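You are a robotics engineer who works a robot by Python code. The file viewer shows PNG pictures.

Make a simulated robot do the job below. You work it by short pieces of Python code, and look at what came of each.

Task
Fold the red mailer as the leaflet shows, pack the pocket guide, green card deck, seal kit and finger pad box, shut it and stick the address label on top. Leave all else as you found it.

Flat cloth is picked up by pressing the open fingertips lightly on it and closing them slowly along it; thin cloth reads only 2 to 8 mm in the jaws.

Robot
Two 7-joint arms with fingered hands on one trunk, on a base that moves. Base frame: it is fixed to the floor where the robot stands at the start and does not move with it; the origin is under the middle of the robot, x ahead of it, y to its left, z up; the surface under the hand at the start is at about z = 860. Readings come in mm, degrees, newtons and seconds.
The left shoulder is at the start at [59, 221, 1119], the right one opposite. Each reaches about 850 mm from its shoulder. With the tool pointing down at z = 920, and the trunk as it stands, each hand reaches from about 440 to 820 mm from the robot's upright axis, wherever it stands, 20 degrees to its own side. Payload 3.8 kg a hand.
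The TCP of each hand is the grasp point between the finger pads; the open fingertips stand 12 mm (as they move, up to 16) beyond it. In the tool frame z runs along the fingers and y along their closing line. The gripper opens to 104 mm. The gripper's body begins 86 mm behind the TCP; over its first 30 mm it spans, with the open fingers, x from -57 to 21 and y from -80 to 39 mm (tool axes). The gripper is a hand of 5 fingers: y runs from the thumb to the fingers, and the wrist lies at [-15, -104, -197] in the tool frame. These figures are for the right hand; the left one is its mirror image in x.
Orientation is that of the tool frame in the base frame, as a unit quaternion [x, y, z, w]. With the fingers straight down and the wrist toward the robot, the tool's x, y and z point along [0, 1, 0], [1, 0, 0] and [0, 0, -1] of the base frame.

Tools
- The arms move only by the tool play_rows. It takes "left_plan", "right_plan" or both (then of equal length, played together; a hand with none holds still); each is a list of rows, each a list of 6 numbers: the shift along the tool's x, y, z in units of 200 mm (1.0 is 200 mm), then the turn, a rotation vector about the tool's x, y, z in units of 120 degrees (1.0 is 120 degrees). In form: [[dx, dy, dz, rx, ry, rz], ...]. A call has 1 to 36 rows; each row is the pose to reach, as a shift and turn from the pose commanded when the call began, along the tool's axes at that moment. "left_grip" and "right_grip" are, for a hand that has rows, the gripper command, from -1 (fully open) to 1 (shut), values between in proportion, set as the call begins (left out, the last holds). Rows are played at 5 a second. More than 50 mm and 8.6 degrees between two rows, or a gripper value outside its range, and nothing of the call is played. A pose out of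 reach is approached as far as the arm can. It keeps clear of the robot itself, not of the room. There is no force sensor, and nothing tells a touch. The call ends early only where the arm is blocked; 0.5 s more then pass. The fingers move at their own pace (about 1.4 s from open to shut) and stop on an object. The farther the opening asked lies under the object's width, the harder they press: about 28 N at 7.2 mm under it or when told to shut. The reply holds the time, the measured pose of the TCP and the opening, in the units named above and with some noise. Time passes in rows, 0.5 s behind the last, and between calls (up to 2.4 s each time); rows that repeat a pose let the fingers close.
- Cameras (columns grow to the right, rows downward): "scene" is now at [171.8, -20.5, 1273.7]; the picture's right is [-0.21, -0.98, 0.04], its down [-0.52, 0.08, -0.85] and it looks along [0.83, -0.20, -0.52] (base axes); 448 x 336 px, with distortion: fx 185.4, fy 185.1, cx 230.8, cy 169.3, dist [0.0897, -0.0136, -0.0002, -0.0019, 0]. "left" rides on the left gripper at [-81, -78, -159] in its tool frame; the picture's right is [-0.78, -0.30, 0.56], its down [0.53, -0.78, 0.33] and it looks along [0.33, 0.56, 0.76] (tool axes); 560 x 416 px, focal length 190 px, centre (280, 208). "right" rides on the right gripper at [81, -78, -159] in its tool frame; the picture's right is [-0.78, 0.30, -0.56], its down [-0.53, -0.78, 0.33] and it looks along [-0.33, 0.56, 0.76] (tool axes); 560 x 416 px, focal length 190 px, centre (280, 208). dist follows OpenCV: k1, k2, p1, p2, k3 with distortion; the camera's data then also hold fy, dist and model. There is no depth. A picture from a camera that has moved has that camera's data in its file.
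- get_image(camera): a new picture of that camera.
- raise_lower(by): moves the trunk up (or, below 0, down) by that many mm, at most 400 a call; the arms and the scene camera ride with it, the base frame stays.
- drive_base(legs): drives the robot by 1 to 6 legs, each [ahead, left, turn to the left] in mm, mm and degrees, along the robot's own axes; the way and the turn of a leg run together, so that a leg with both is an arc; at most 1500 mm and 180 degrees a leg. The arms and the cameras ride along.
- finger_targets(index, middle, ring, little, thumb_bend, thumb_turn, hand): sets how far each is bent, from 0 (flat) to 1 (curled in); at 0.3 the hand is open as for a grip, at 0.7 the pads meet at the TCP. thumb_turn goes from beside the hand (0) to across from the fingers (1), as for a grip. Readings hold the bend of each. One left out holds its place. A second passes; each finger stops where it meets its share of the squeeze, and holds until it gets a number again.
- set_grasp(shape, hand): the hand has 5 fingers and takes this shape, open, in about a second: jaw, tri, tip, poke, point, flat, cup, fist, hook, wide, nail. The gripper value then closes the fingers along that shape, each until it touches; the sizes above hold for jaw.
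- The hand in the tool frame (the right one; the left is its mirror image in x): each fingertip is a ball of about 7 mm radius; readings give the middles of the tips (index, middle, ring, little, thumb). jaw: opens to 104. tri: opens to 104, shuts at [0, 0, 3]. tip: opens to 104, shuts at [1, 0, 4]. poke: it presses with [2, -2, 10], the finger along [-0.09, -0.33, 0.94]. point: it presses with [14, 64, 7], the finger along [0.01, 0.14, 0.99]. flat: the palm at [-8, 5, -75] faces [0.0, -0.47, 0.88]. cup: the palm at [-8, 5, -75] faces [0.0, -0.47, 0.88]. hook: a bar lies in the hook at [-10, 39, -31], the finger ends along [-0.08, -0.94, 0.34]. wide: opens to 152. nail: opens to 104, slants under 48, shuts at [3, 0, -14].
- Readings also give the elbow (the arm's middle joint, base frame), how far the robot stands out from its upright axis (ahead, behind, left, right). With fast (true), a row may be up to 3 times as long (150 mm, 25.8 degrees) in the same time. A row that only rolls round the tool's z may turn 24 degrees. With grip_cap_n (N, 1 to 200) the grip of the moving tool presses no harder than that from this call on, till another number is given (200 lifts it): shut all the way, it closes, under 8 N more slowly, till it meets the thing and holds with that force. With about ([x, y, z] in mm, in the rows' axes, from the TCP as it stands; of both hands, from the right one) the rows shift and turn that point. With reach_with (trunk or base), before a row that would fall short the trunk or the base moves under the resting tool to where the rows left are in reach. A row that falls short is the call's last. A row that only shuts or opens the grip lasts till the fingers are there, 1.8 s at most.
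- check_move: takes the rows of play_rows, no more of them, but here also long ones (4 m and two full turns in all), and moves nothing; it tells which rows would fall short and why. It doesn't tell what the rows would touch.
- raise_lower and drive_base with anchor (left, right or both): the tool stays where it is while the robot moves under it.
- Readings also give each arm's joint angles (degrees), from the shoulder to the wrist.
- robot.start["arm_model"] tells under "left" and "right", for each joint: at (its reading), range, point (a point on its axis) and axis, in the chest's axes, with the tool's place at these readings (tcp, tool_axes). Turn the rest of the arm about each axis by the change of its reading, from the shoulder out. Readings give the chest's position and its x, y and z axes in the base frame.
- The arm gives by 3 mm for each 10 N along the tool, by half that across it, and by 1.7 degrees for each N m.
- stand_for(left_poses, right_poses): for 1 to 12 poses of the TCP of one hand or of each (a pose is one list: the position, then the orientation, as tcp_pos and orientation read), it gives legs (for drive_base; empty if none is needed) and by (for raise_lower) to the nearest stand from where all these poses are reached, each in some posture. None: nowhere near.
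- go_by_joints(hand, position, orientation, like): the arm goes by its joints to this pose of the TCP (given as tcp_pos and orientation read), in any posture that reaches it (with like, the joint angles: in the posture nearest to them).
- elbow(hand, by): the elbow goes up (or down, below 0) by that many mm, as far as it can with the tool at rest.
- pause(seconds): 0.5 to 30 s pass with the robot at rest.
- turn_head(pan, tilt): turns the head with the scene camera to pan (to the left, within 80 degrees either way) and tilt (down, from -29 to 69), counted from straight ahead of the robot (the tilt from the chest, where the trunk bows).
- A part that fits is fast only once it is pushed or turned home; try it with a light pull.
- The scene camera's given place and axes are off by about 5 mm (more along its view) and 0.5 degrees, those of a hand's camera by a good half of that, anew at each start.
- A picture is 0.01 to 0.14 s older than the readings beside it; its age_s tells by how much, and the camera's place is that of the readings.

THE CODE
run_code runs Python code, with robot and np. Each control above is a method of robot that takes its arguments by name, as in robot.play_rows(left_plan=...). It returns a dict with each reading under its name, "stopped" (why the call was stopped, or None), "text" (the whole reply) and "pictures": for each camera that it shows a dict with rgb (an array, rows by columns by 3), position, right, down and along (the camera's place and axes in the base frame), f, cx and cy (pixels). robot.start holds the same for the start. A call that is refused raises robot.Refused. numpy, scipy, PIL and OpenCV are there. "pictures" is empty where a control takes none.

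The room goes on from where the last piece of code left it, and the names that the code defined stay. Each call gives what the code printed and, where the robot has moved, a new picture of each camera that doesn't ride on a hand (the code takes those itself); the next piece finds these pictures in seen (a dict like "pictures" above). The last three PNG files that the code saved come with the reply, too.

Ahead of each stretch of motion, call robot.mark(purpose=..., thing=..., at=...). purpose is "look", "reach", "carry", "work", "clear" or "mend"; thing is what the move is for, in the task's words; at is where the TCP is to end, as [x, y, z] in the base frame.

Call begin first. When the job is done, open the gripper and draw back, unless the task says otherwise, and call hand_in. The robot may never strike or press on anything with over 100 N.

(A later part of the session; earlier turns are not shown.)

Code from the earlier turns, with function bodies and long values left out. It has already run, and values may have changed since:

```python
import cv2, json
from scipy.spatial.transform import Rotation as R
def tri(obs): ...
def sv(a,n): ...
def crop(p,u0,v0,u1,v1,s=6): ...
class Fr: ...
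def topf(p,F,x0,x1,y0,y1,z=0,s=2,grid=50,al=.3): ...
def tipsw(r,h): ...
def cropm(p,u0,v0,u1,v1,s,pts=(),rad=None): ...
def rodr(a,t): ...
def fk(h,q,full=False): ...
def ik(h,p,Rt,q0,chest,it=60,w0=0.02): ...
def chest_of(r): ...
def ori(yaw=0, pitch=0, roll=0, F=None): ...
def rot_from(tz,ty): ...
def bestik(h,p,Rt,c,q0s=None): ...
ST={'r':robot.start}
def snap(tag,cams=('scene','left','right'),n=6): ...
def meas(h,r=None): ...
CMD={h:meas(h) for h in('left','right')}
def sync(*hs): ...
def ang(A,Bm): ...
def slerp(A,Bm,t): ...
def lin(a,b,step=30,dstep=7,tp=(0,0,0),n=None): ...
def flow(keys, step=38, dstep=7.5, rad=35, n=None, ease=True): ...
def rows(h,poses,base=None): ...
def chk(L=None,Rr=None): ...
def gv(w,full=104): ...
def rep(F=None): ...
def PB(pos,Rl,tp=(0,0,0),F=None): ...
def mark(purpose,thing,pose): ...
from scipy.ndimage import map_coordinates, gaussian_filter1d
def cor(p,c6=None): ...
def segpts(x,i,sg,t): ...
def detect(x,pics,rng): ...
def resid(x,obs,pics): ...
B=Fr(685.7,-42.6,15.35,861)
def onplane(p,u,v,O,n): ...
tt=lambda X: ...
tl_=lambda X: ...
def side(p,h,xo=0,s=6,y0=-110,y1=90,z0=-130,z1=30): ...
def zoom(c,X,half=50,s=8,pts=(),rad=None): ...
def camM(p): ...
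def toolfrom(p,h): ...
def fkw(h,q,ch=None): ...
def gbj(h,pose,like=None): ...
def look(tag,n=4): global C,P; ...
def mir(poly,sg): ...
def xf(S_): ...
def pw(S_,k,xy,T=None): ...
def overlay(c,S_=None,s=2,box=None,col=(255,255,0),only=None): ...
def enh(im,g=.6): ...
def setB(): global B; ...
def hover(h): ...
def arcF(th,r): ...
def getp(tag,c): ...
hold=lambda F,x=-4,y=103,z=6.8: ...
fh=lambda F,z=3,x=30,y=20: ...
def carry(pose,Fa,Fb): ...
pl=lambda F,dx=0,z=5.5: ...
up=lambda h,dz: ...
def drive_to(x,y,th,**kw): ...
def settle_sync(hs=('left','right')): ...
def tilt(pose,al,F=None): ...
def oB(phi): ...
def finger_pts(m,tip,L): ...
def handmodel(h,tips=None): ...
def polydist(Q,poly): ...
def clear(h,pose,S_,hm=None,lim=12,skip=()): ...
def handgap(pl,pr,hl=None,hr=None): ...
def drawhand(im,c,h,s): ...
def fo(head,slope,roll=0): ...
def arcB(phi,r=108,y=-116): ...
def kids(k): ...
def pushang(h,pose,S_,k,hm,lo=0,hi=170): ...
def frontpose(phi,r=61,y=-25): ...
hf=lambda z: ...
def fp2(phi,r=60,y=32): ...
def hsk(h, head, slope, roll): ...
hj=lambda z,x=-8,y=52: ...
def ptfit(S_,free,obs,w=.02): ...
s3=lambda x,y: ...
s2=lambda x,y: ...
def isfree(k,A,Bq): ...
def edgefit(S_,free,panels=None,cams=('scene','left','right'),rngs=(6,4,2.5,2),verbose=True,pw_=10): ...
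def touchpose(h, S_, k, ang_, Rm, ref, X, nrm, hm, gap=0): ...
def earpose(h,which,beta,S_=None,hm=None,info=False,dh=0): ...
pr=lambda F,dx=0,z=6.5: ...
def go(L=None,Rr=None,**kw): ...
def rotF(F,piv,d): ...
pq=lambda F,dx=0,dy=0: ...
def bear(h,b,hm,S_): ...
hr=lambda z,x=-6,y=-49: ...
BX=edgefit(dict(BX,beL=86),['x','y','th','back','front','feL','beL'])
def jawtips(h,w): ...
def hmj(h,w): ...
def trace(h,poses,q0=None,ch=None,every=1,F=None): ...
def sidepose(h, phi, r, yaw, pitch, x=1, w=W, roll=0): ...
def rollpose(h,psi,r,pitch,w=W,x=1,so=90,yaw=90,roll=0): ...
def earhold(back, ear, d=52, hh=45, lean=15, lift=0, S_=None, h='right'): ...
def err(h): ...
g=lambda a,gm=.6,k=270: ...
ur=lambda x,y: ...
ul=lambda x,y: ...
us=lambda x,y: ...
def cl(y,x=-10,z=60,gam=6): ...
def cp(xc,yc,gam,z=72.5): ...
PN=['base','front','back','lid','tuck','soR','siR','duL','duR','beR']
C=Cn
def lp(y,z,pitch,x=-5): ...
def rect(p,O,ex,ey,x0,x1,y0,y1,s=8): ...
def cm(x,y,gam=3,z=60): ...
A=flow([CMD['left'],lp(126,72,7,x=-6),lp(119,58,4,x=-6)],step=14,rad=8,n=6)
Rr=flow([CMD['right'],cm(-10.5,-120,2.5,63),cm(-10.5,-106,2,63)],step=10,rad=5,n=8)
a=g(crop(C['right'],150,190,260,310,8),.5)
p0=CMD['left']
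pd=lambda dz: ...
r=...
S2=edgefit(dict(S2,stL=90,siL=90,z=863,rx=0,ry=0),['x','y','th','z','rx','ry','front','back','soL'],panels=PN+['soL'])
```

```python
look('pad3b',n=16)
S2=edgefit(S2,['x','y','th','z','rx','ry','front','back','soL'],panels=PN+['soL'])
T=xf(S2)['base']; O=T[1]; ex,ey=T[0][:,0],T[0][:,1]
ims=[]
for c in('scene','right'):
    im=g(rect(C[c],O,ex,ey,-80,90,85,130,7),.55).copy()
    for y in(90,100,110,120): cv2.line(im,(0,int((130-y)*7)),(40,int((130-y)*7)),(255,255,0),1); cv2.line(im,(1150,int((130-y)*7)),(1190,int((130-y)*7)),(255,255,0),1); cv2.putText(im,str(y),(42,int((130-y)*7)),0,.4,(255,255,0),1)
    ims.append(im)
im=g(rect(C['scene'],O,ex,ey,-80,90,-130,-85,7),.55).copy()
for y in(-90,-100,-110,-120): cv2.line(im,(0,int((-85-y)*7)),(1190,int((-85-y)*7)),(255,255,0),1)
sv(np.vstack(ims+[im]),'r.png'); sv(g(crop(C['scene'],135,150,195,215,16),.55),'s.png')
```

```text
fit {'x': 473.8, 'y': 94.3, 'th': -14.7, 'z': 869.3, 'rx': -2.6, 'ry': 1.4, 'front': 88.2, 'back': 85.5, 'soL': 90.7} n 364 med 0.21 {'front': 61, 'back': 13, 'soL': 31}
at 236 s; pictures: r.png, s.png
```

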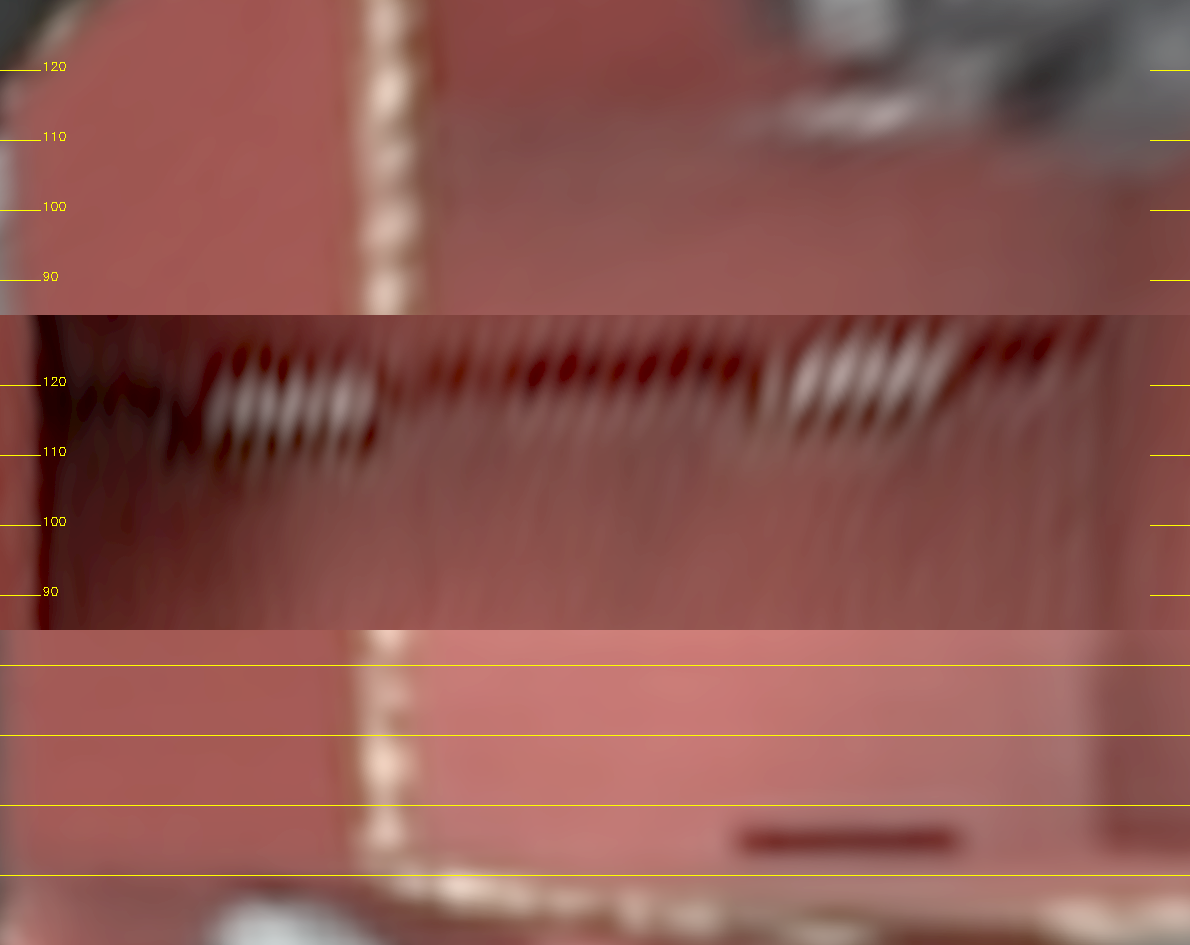

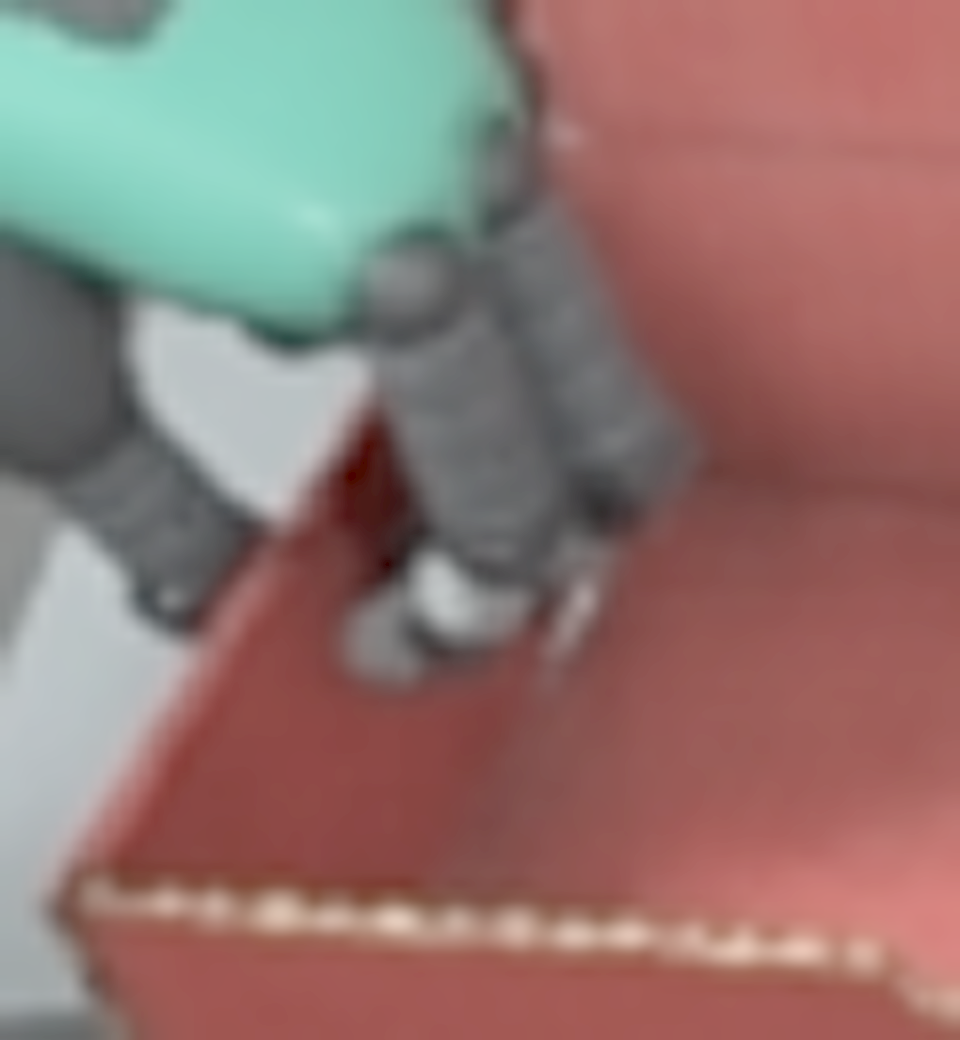

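```python
SP=dict(S2)
sv(np.hstack([g(crop(getp('pads','left'),290,185,375,260,11),.7),g(crop(getp('pad3b','left'),290,185,375,260,11),.7)]),'l.png')
sv(np.hstack([g(crop(getp('pads','right'),148,250,198,295,16),.6),g(crop(getp('pad3b','right'),152,255,202,300,16),.6)]),'r.png')
F=Fr(509.3,73.1,-4.4); p=getp('r_clamp','right')
F2=Fr(505.8,77.4,-3.3); p2=getp('r_ear','right')
im=rect(p2,F2.w([0,0,2.3]),F2.d([1,0,0]),F2.d([0,1,0]),-70,0,-285,-105,6).astype(float)
pr=im[:,:,0].mean(1); ys=-105-np.arange(len(pr))/6
d=pr-gaussian_filter1d(pr,12)
from scipy.signal import find_peaks
print([(round(ys[i],1),round(d[i],1)) for i in find_peaks(-d,height=.5)[0]])
```

```text
[(np.float64(-119.2), np.float64(-8.1)), (np.float64(-131.3), np.float64(-2.6)), (np.float64(-133.7), np.float64(-1.5)), (np.float64(-134.0), np.float64(-1.5)), (np.float64(-139.7), np.float64(-1.1)), (np.float64(-155.3), np.float64(-1.1)), (np.float64(-163.8), np.float64(-0.9)), (np.float64(-170.7), np.float64(-1.1)), (np.float64(-193.3), np.float64(-2.1)), (np.float64(-195.7), np.float64(-9.6)), (np.float64(-202.3), np.float64(-7.2)), (np.float64(-205.8), np.float64(-0.6)), (np.float64(-213.2), np.float64(-0.7)), (np.float64(-215.0), np.float64(-1.1)), (np.float64(-221.7), np.float64(-2.1)), (np.float64(-228.2), np.float64(-0.9)), (np.float64(-228.5), np.float64(-0.9)), (np.float64(-237.3), np.float64(-1.1)), (np.float64(-252.8), np.float64(-1.0)), (np.float64(-259.7), np.float64(-0.8)), (np.float64(-266.5), np.float64(-1.2)), (np.float64(-268.0), np.float64(-1.0)), (np.float64(-276.3), np.float64(-32.2)), (np.float64(-279.0), np.float64(-20.4))]
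at 236 s; pictures: l.png, r.png
```

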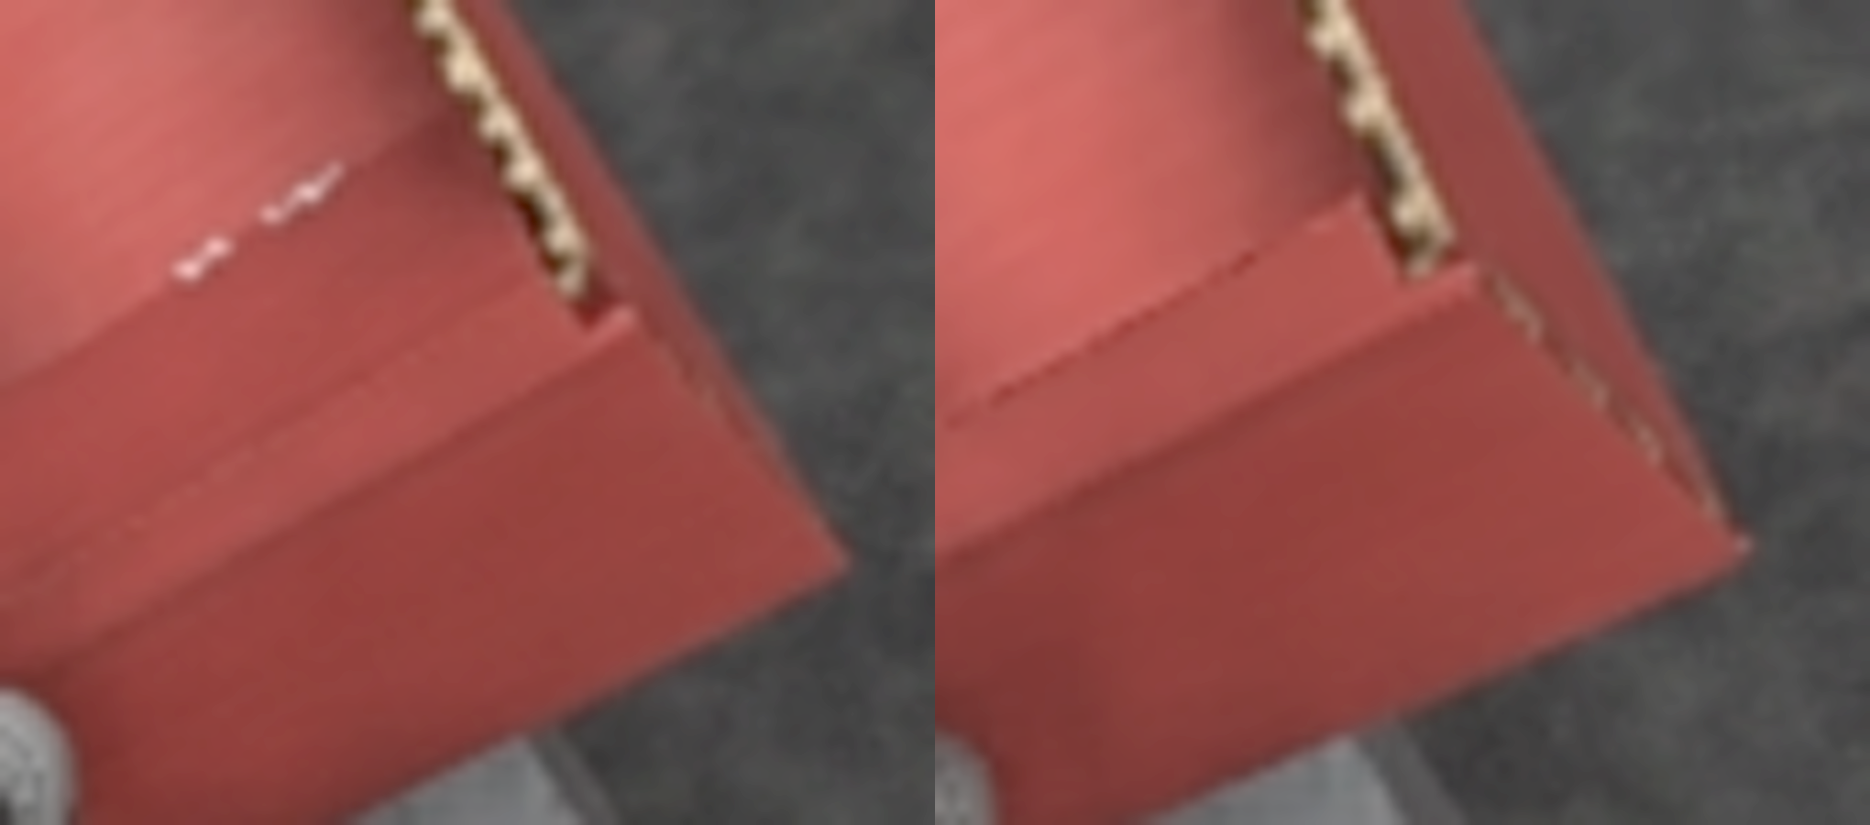

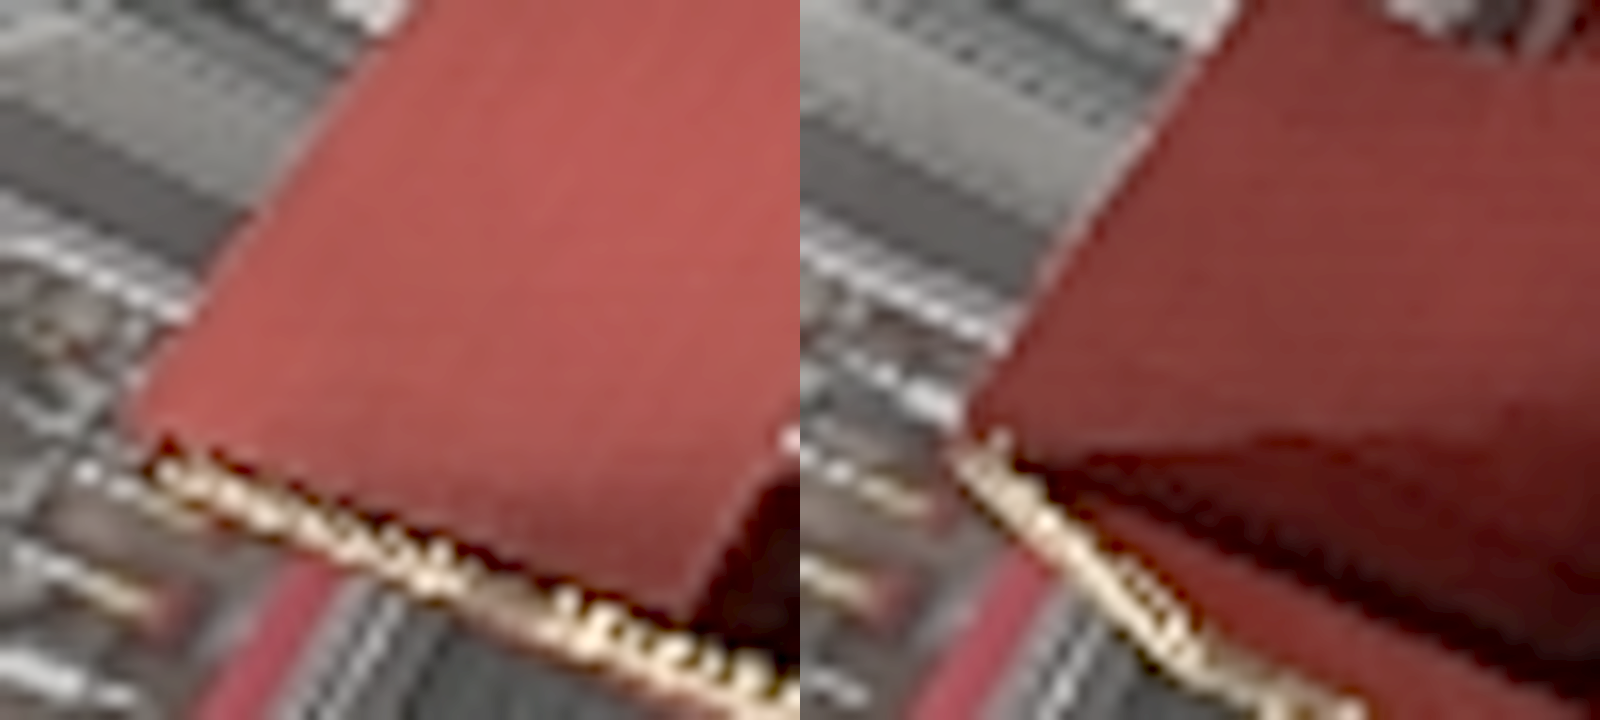

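```python
BX.update(SP); BX.update(stL=85,siL=95,feL=90,beL=90); 
S2=edgefit(BX,['beR','feR','soR','duR'],panels=['beR','feR','soR','siR','duR']); BX.update(S2); setB(); print(B.l(CMD['right'][0]))
def earhold2(back,ear,tw=7,d=55,lift=0,S_=None):
    (p,Rm),S_=earhold(back,ear,d=d,lift=0,S_=S_)
    Rm=R.from_euler('z',tw,degrees=True).as_matrix()@Rm
    return (p+Rm@[0,0,-lift],Rm)
pre=earhold2(BX['back'],BX['beR'],lift=45); pin=earhold2(BX['back'],BX['beR'])
p0=CMD['right']; k1=(p0[0]+B.d([-8,-42,8]),p0[1]); k2=(B.w((-22,-180,118)),slerp(p0[1],pre[1],.55))
R1=flow([p0,k1,k2,pre],step=30,dstep=8.3,rad=20)
for p in R1+[pin]: print(B.l(p[0]).round(),clear('right',p,BX,hmj('right',44),10),clear('right',p,BX,hmj('right',104),10))
trace('right',R1+[pin],every=3); chk(None,R1+[pin])
sv(overlay('left',BX,3,(150,60,430,340)),'l.png')
```

```text
fit {'beR': 86.7, 'feR': 78.5, 'soR': -0.0, 'duR': 9.1} n 130 med 0.28 {'beR': 34, 'feR': 14, 'soR': 4, 'duR': 60}
[   7.7 -110.9   63. ]
[   5. -123.   65.] {'feR': ('thumb3', -6), 'beR': ('middle3', -7), 'soR': ('little3', 5), 'siR': ('palm', 9)} {'back': ('middle3', 7), 'feR': ('thumb3', -2), 'beR': ('middle3', -5), 'soR': ('little3', 6), 'stR': ('little1', 10), 'siR': ('palm', 9)}
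[   1. -146.   70.] {'soR': ('little3', 9)} {'beR': ('index3', 10)}
[  -3. -156.   77.] {} {}
[  -6. -160.   83.] {} {}
[  -8. -163.   88.] {} {}
[ -11. -166.   94.] {} {}
[ -13. -169.   99.] {} {}
[ -16. -172.  105.] {} {}
[ -18. -176.  110.] {} {}
[ -21. -178.  116.] {} {}
[ -18. -175.  117.] {} {}
[ -12. -166.  116.] {} {}
[  -6. -158.  114.] {} {}
[  -1. -150.  113.] {} {}
[   5. -142.  111.] {} {}
[  11. -133.  110.] {} {}
[  16. -126.  108.] {} {}
[  19. -122.  108.] {} {}
[  27. -120.   63.] {} {}
0 [   5. -123.   65.] [  6  64 -19 126 103 -11  34] e 0.0 el [-301. -569.  122.]
3 [  -6. -160.   83.] [ -2  48   4 125 102 -41  17] e 0.0 el [-338. -533.   63.]
6 [ -13. -169.   99.] [  9  44   6 122 101 -61   3] e 0.0 el [-303. -515.   52.]
9 [ -21. -178.  116.] [ 21  49   1 120 103 -71 -10] e 0.0 el [-261. -523.   78.]
12 [  -6. -158.  114.] [ 41  52 -18 116 101 -75 -22] e 0.0 el [-207. -517.  116.]
15 [  11. -133.  110.] [ 61  51 -38 113  96 -77 -34] e 0.0 el [-161. -498.  155.]
18 [  27. -120.   63.] [ 67  51 -52 111  92 -72 -43] e 0.0 el [-151. -494.  167.]
CHECK every row is in reach
right fingertips at the last pose, as now bent (base frame): [[451.0, -33.0, 980.0], [484.0, 57.0, 931.0], [503.0, 67.0, 956.0], [519.0, 43.0, 972.0], [463.0, -106.0, 930.0]]
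at 236 s; pictures: scene, l.png
```

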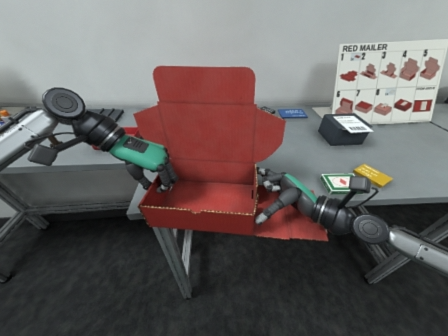

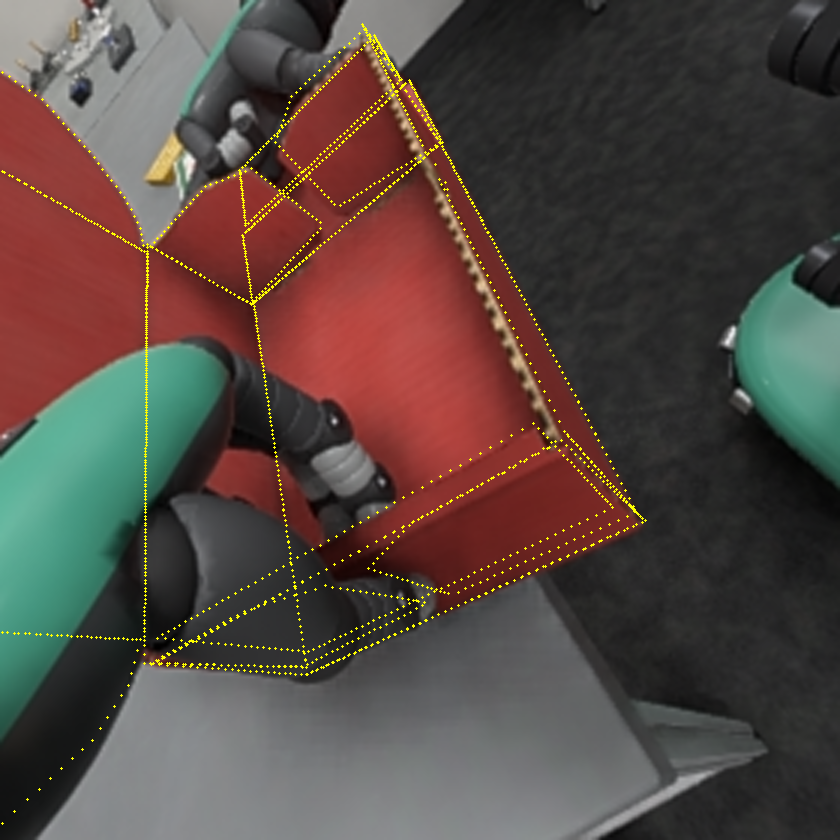

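```python
mark('reach','back right ear of the mailer',pin)
r=go(None,R1[:2],quiet=True)
r=go(None,R1[2:],rg=gv(44))
look('r_ear2',n=6)
S2=edgefit(dict(BX,feR=88),['x','y','th','z','rx','ry','front','back','beR','feR'],panels=PN+['feR','soL'])
sv(overlay('right',S2,3,(130,20,480,380)),'r.png'); sv(g(crop(C['right'],200,40,360,200,7),.55),'l.png')
```

```text
left tcp [ -6.7 113.9  51.9] err [-1.1  0.2 11.9] ang 0.6 w 5.0 q [ 64  45 -44  96 100 -86 -55] el [-296.  343.  147.]
    tips [[-11.9, 112.2, 55.6], [0.9, 110.3, 59.6], [16.7, 128.8, 114.2], [27.4, 131.7, 118.6], [-9.6, 129.6, 45.7]] bend [0.74, 0.74, 1.0, 1.0, 0.7, 1.0]
right tcp [  18.2 -121.7  108.9] err [-0.7  0.7  1.4] ang 0.1 w 44.1 q [ 62  44 -37 112  89 -84 -39] el [-144. -467.  140.]
    tips [[7.2, -93.5, 104.6], [24.1, -90.4, 107.8], [39.2, -88.3, 114.7], [50.6, -83.4, 129.2], [25.2, -151.3, 105.1]] bend [0.53, 0.53, 0.53, 0.53, 0.53, 1.0]
t 241.5 stopped None chest [15.3, 103.5, 1126.7]
fit {'x': 470.9, 'y': 94.1, 'th': -14.6, 'z': 872.6, 'rx': -3.8, 'ry': 2.0, 'front': 88.4, 'back': 85.1, 'beR': 88.1, 'feR': 89.1} n 415 med 0.35 {'front': 59, 'back': 10, 'beR': 24, 'feR': 23}
at 242 s; pictures: scene, r.png, l.png
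```

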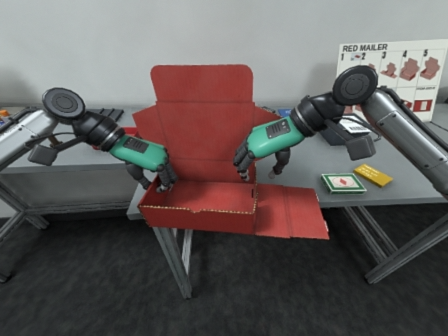

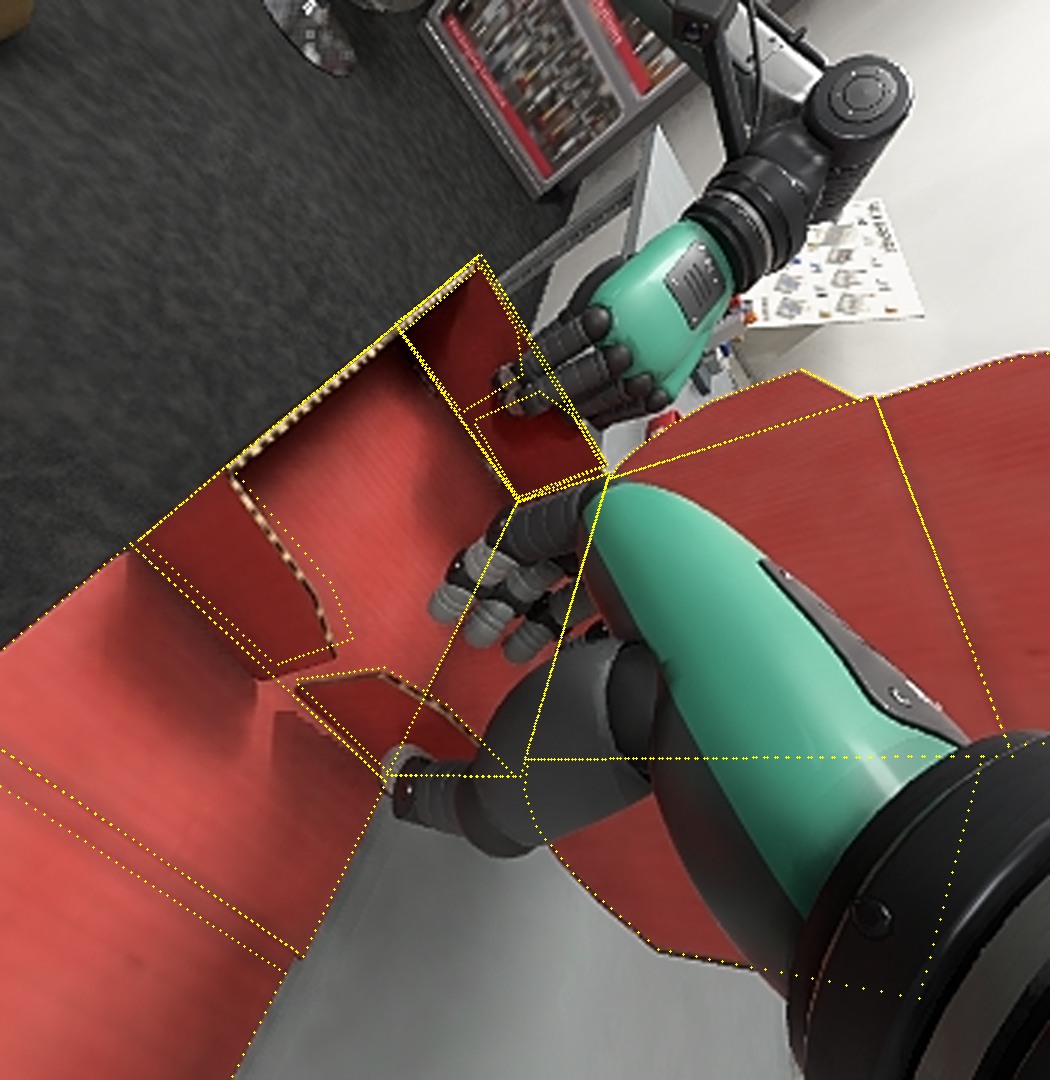

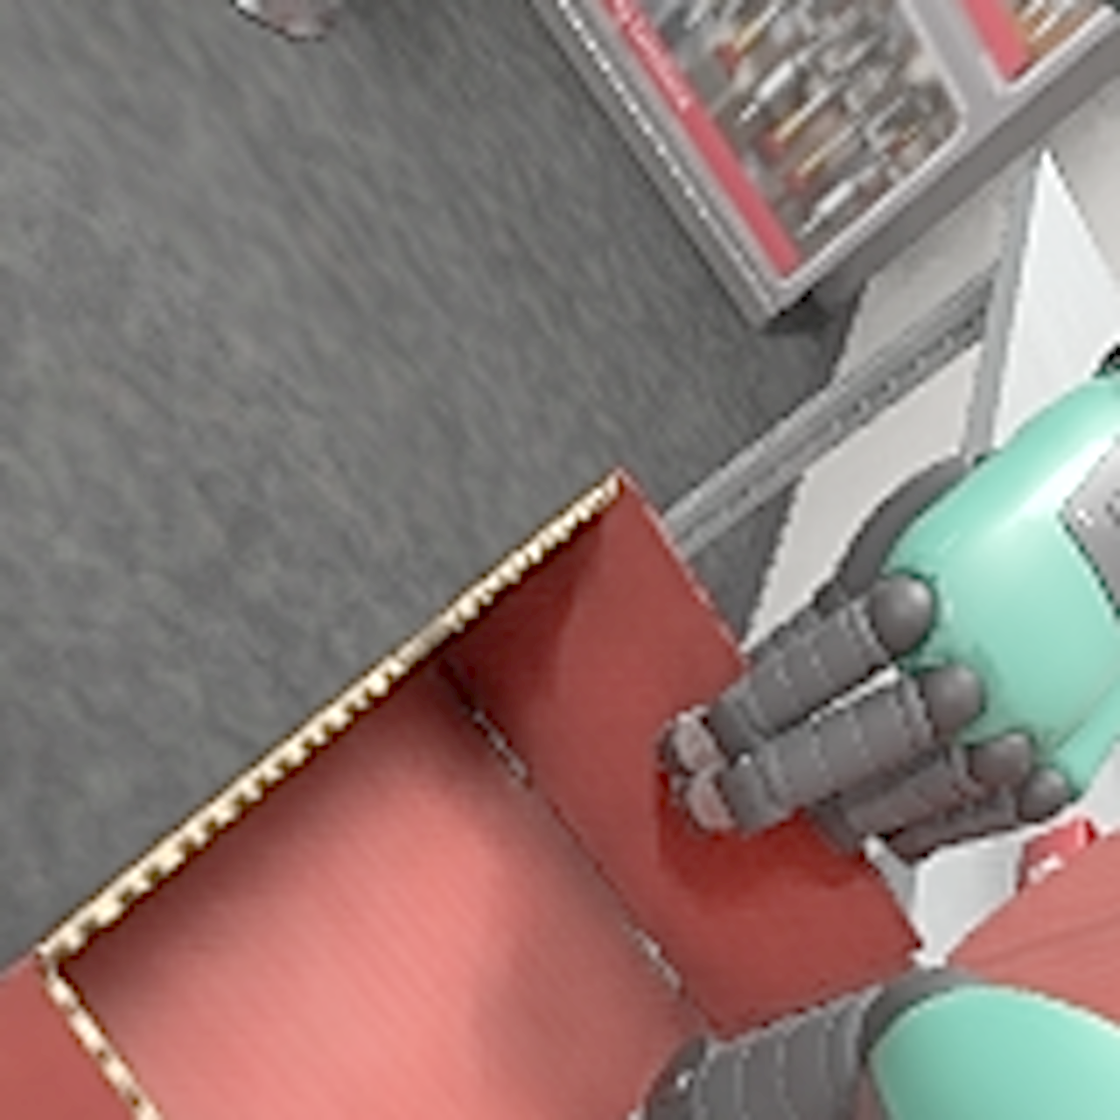

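```python
BX.update(S2); setB()
pin=earhold2(BX['back'],BX['beR']); print(B.l(pin[0]))
r=go(None,flow([CMD['right'],pin],step=20),quiet=True)
r=go(None,[pin],rg=1,quiet=True); print(r['right_grip_width'])
pl=CMD['left']
r=go(lin(pl,(pl[0]+[0,0,8],pl[1]),n=2),quiet=True)
r=robot.finger_targets(hand='left',index=.64,middle=.64); ST['r']=r; rep()
look('r_ear3',n=2); look('r_ear3',n=6)
S2=edgefit(dict(BX),['x','y','th','z','rx','ry','front','back','soL'],panels=PN[:-1]+['soL'])
sv(overlay('right',S2,3,(130,20,480,380)),'r.png'); sv(g(crop(C['right'],220,30,380,190,7),.55),'l.png'); sv(g(crop(C['scene'],135,150,195,215,16),.55),'s.png')
```

```text
[  27.5 -117.3   69.1]
0.0
left tcp [ -1.9 114.1  49.8] err [ 0.5 -0.6  1.8] ang 0.2 w 27.5 q [ 63  45 -44  96 100 -86 -55] el [-291.  348.  144.]
    tips [[-8.4, 90.3, 49.0], [4.8, 96.1, 52.3], [22.1, 129.1, 111.7], [32.7, 131.9, 116.2], [-1.3, 131.7, 43.8]] bend [0.59, 0.64, 1.0, 1.0, 0.67, 1.0]
right tcp [  27.6 -116.1   69. ] err [ 0.1  1.2 -0.1] ang 0.3 w 0.0 q [ 58  45 -38 112  85 -80 -41] el [-153. -469.  127.]
    tips [[22.9, -108.9, 65.2], [41.5, -109.3, 68.0], [53.7, -110.1, 74.0], [66.5, -109.5, 90.0], [29.4, -120.7, 66.4]] bend [0.7, 0.71, 0.71, 0.72, 0.72, 1.0]
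t 247.3 stopped None chest [17.7, 104.5, 1126.2]
fit {'x': 477.5, 'y': 90.2, 'th': -17.3, 'z': 872.6, 'rx': -3.4, 'ry': 2.0, 'front': 87.9, 'back': 84.5, 'soL': 90.0} n 341 med 0.29 {'front': 70, 'back': 5, 'soL': 38}
at 248 s; pictures: scene, r.png, l.png, s.png
```

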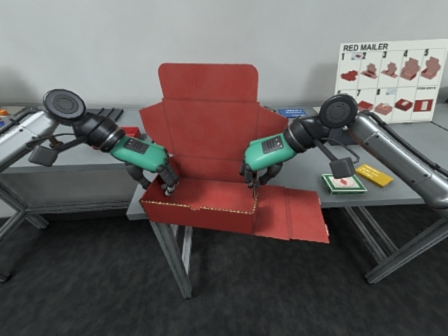

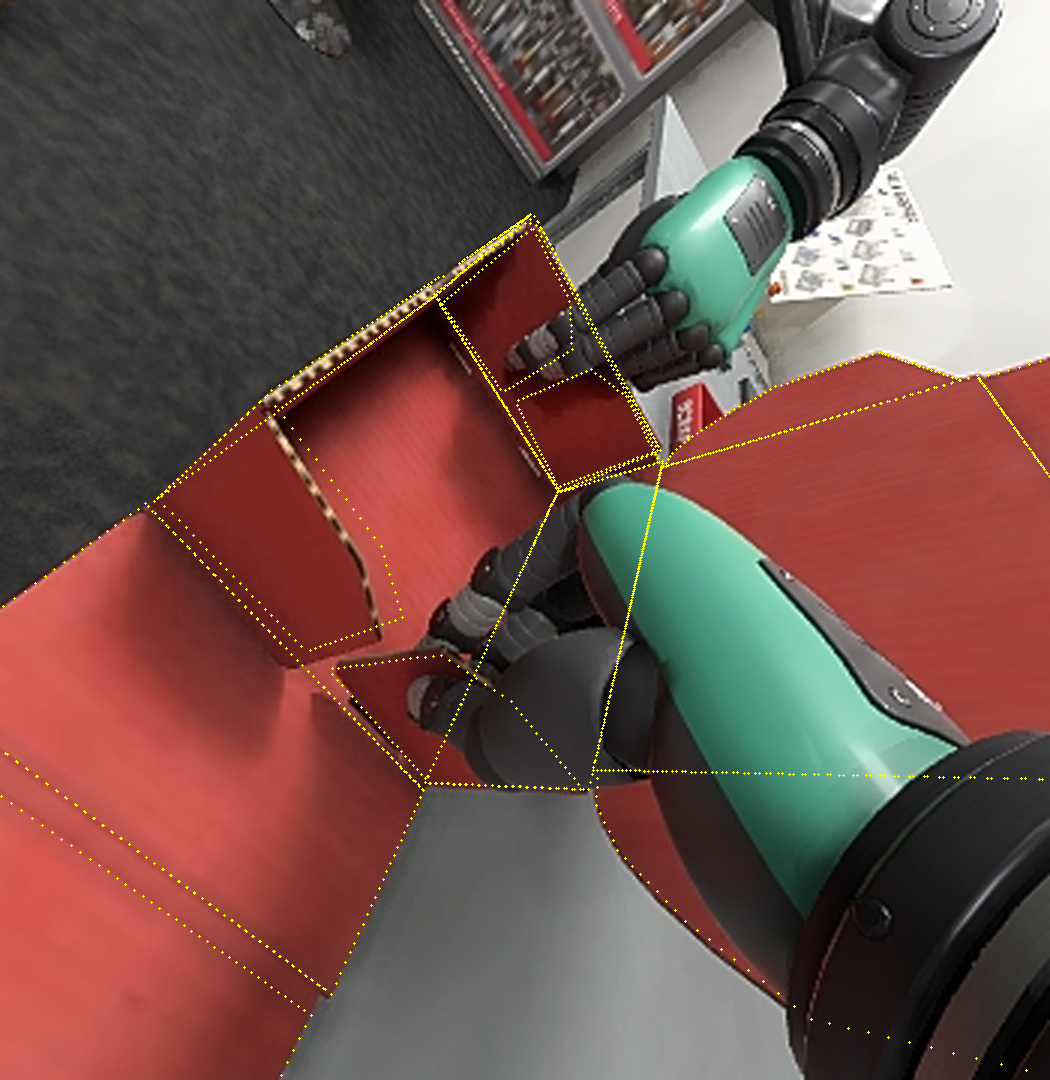

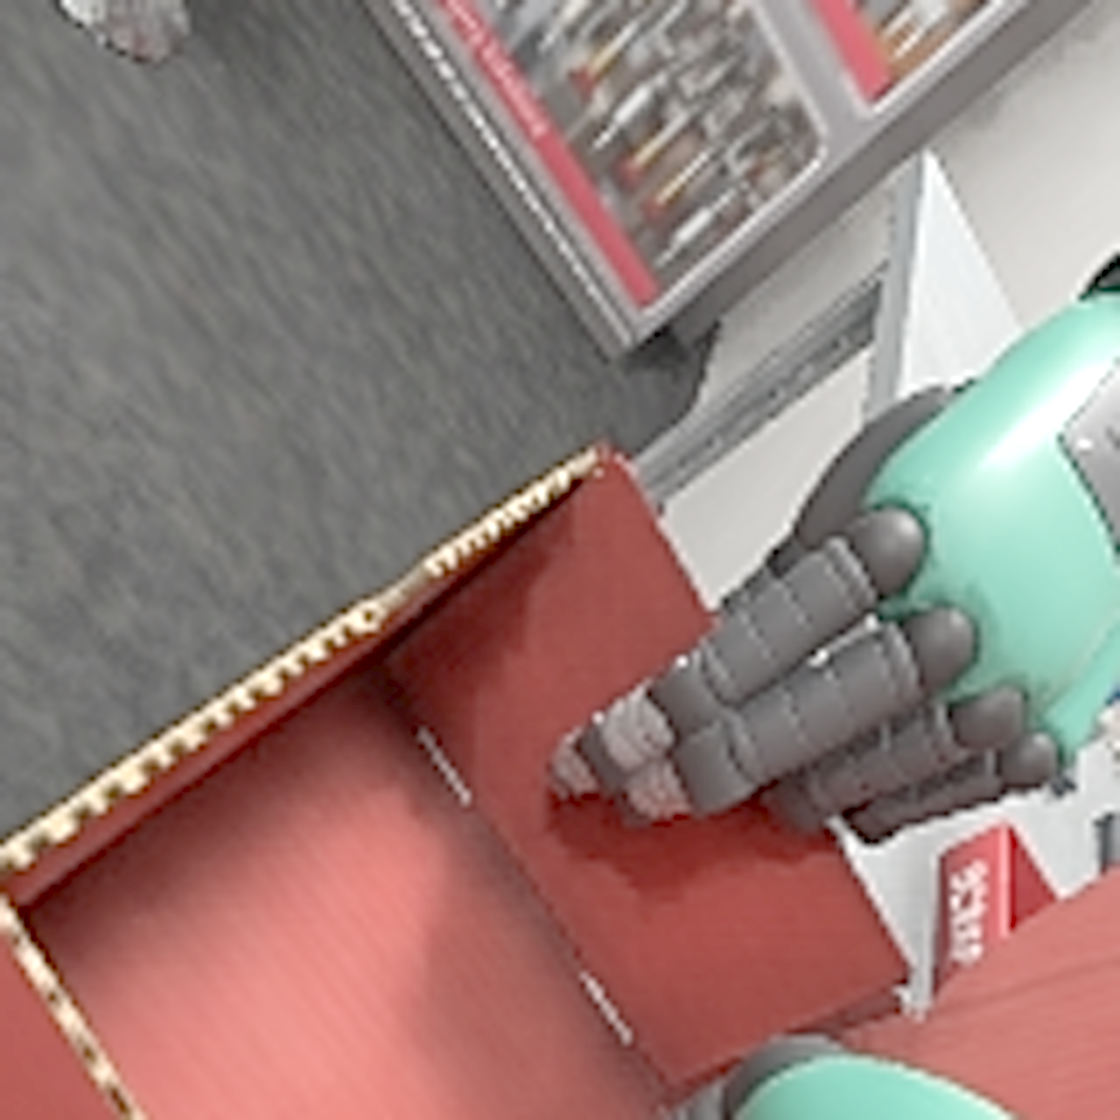

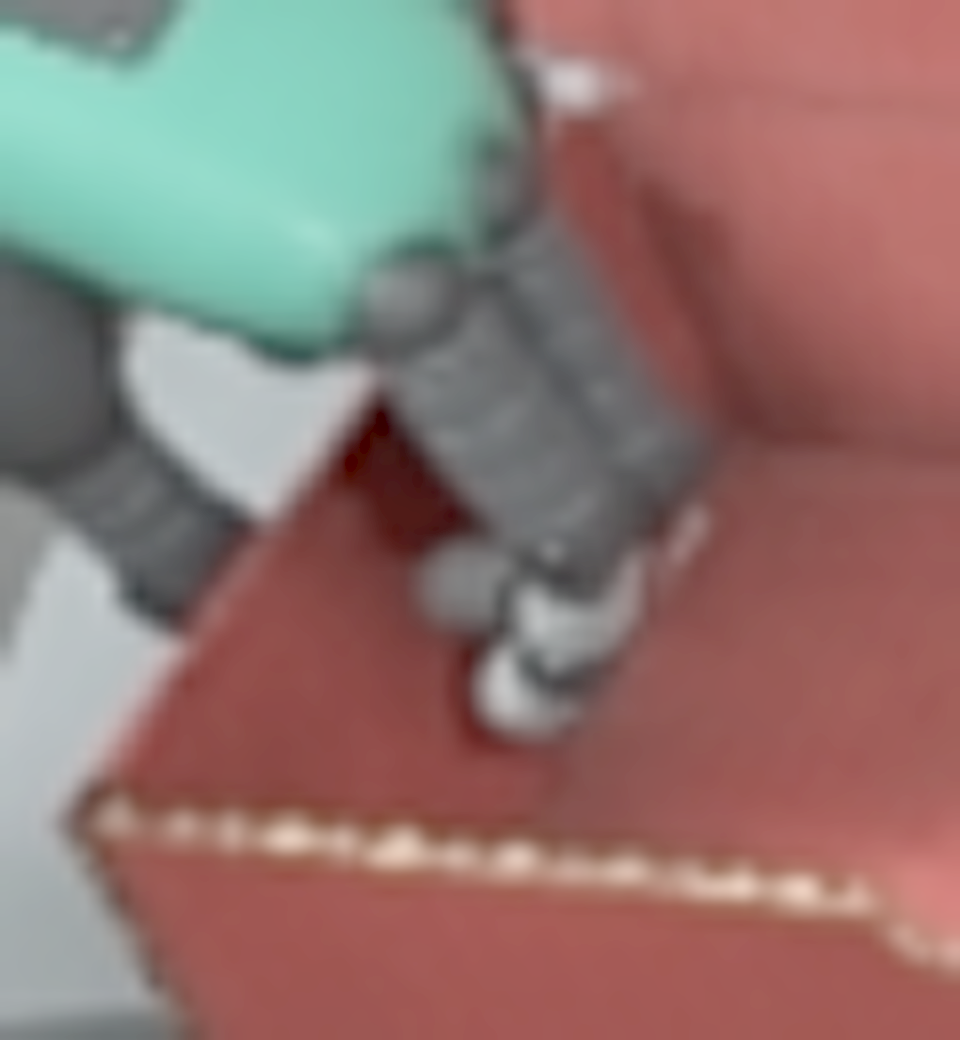

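```python
BX.update(S2); setB(); print('left',B.l(CMD['left'][0]),B.l(tipsw(ST['r'],'left')).round(1))
T=xf(BX)['beR']; p,Rm=CMD['right']; rel=((p-T[1])@T[0],T[0].T@Rm); print('grip in ear',rel[0].round(1))
ST0=dict(BX)
BX.update(x=508,y=81,th=-9,z=862,rx=0,ry=0,back=90.5,front=88); setB()
T=xf(BX)['beR']; pr_=(T[1]+T[0]@rel[0],T[0]@rel[1]); print(B.l(pr_[0]),clear('right',pr_,BX,hmj('right',3),8))
pl_=lp(118,54,2,x=-7)
n=8; A=flow([CMD['left'],pl_],n=n); Rr=flow([CMD['right'],pr_],n=n)
mark('carry','red mailer',pr_)
r=go(A,Rr)
look('flat1',n=2); look('flat1',n=6)
S2=edgefit(dict(BX),['x','y','th','z','rx','ry','front','back','soL'],panels=PN[:-1]+['soL'])
sv(overlay('right',S2,3,(130,20,480,380)),'r.png'); sv(g(crop(C['right'],220,30,380,190,7),.55),'l.png'); sv(overlay('scene',S2,5,(100,30,340,240)),'s.png')
```

```text
left [-15.4 116.2  48. ] [[-20.2  91.6  49. ]
 [ -7.3  98.   52.3]
 [  8.5 131.8 111.7]
 [ 18.8 135.1 116.2]
 [-15.1 133.3  43.8]]
grip in ear [ 121.8 -174.9    2.2]
[  18.7 -117.2   46.8] {'beR': ('thumb3', -3)}
left tcp [ -7.1 117.4  56.2] err [-0.1 -0.6  2.2] ang 0.4 w 24.5 q [ 67  41 -46  90  97 -88 -54] el [-276.  366.  149.]
    tips [[-15.0, 92.0, 55.2], [-3.4, 90.6, 54.8], [18.2, 128.3, 118.5], [28.9, 130.2, 123.1], [-5.8, 129.9, 52.0]] bend [0.57, 0.55, 1.0, 1.0, 0.69, 1.0]
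right tcp [  18.1 -117.4   46.7] err [-0.6 -0.2 -0.1] ang 0.3 w 0.0 q [ 56  43 -38 104  87 -76 -60] el [-237. -444.  119.]
    tips [[12.9, -111.2, 41.2], [31.4, -111.8, 47.6], [43.6, -111.6, 56.5], [53.5, -109.8, 73.5], [19.8, -122.7, 43.6]] bend [0.7, 0.71, 0.72, 0.72, 0.71, 1.0]
t 250.6 stopped None chest [17.5, 104.4, 1126.3]
fit {'x': 513.5, 'y': 80.0, 'th': -11.2, 'z': 863.8, 'rx': -0.1, 'ry': 1.6, 'front': 86.2, 'back': 92.5, 'soL': 88.8} n 326 med 0.19 {'front': 76, 'back': 5, 'soL': 48}
at 251 s; pictures: scene, r.png, l.png, s.png
```

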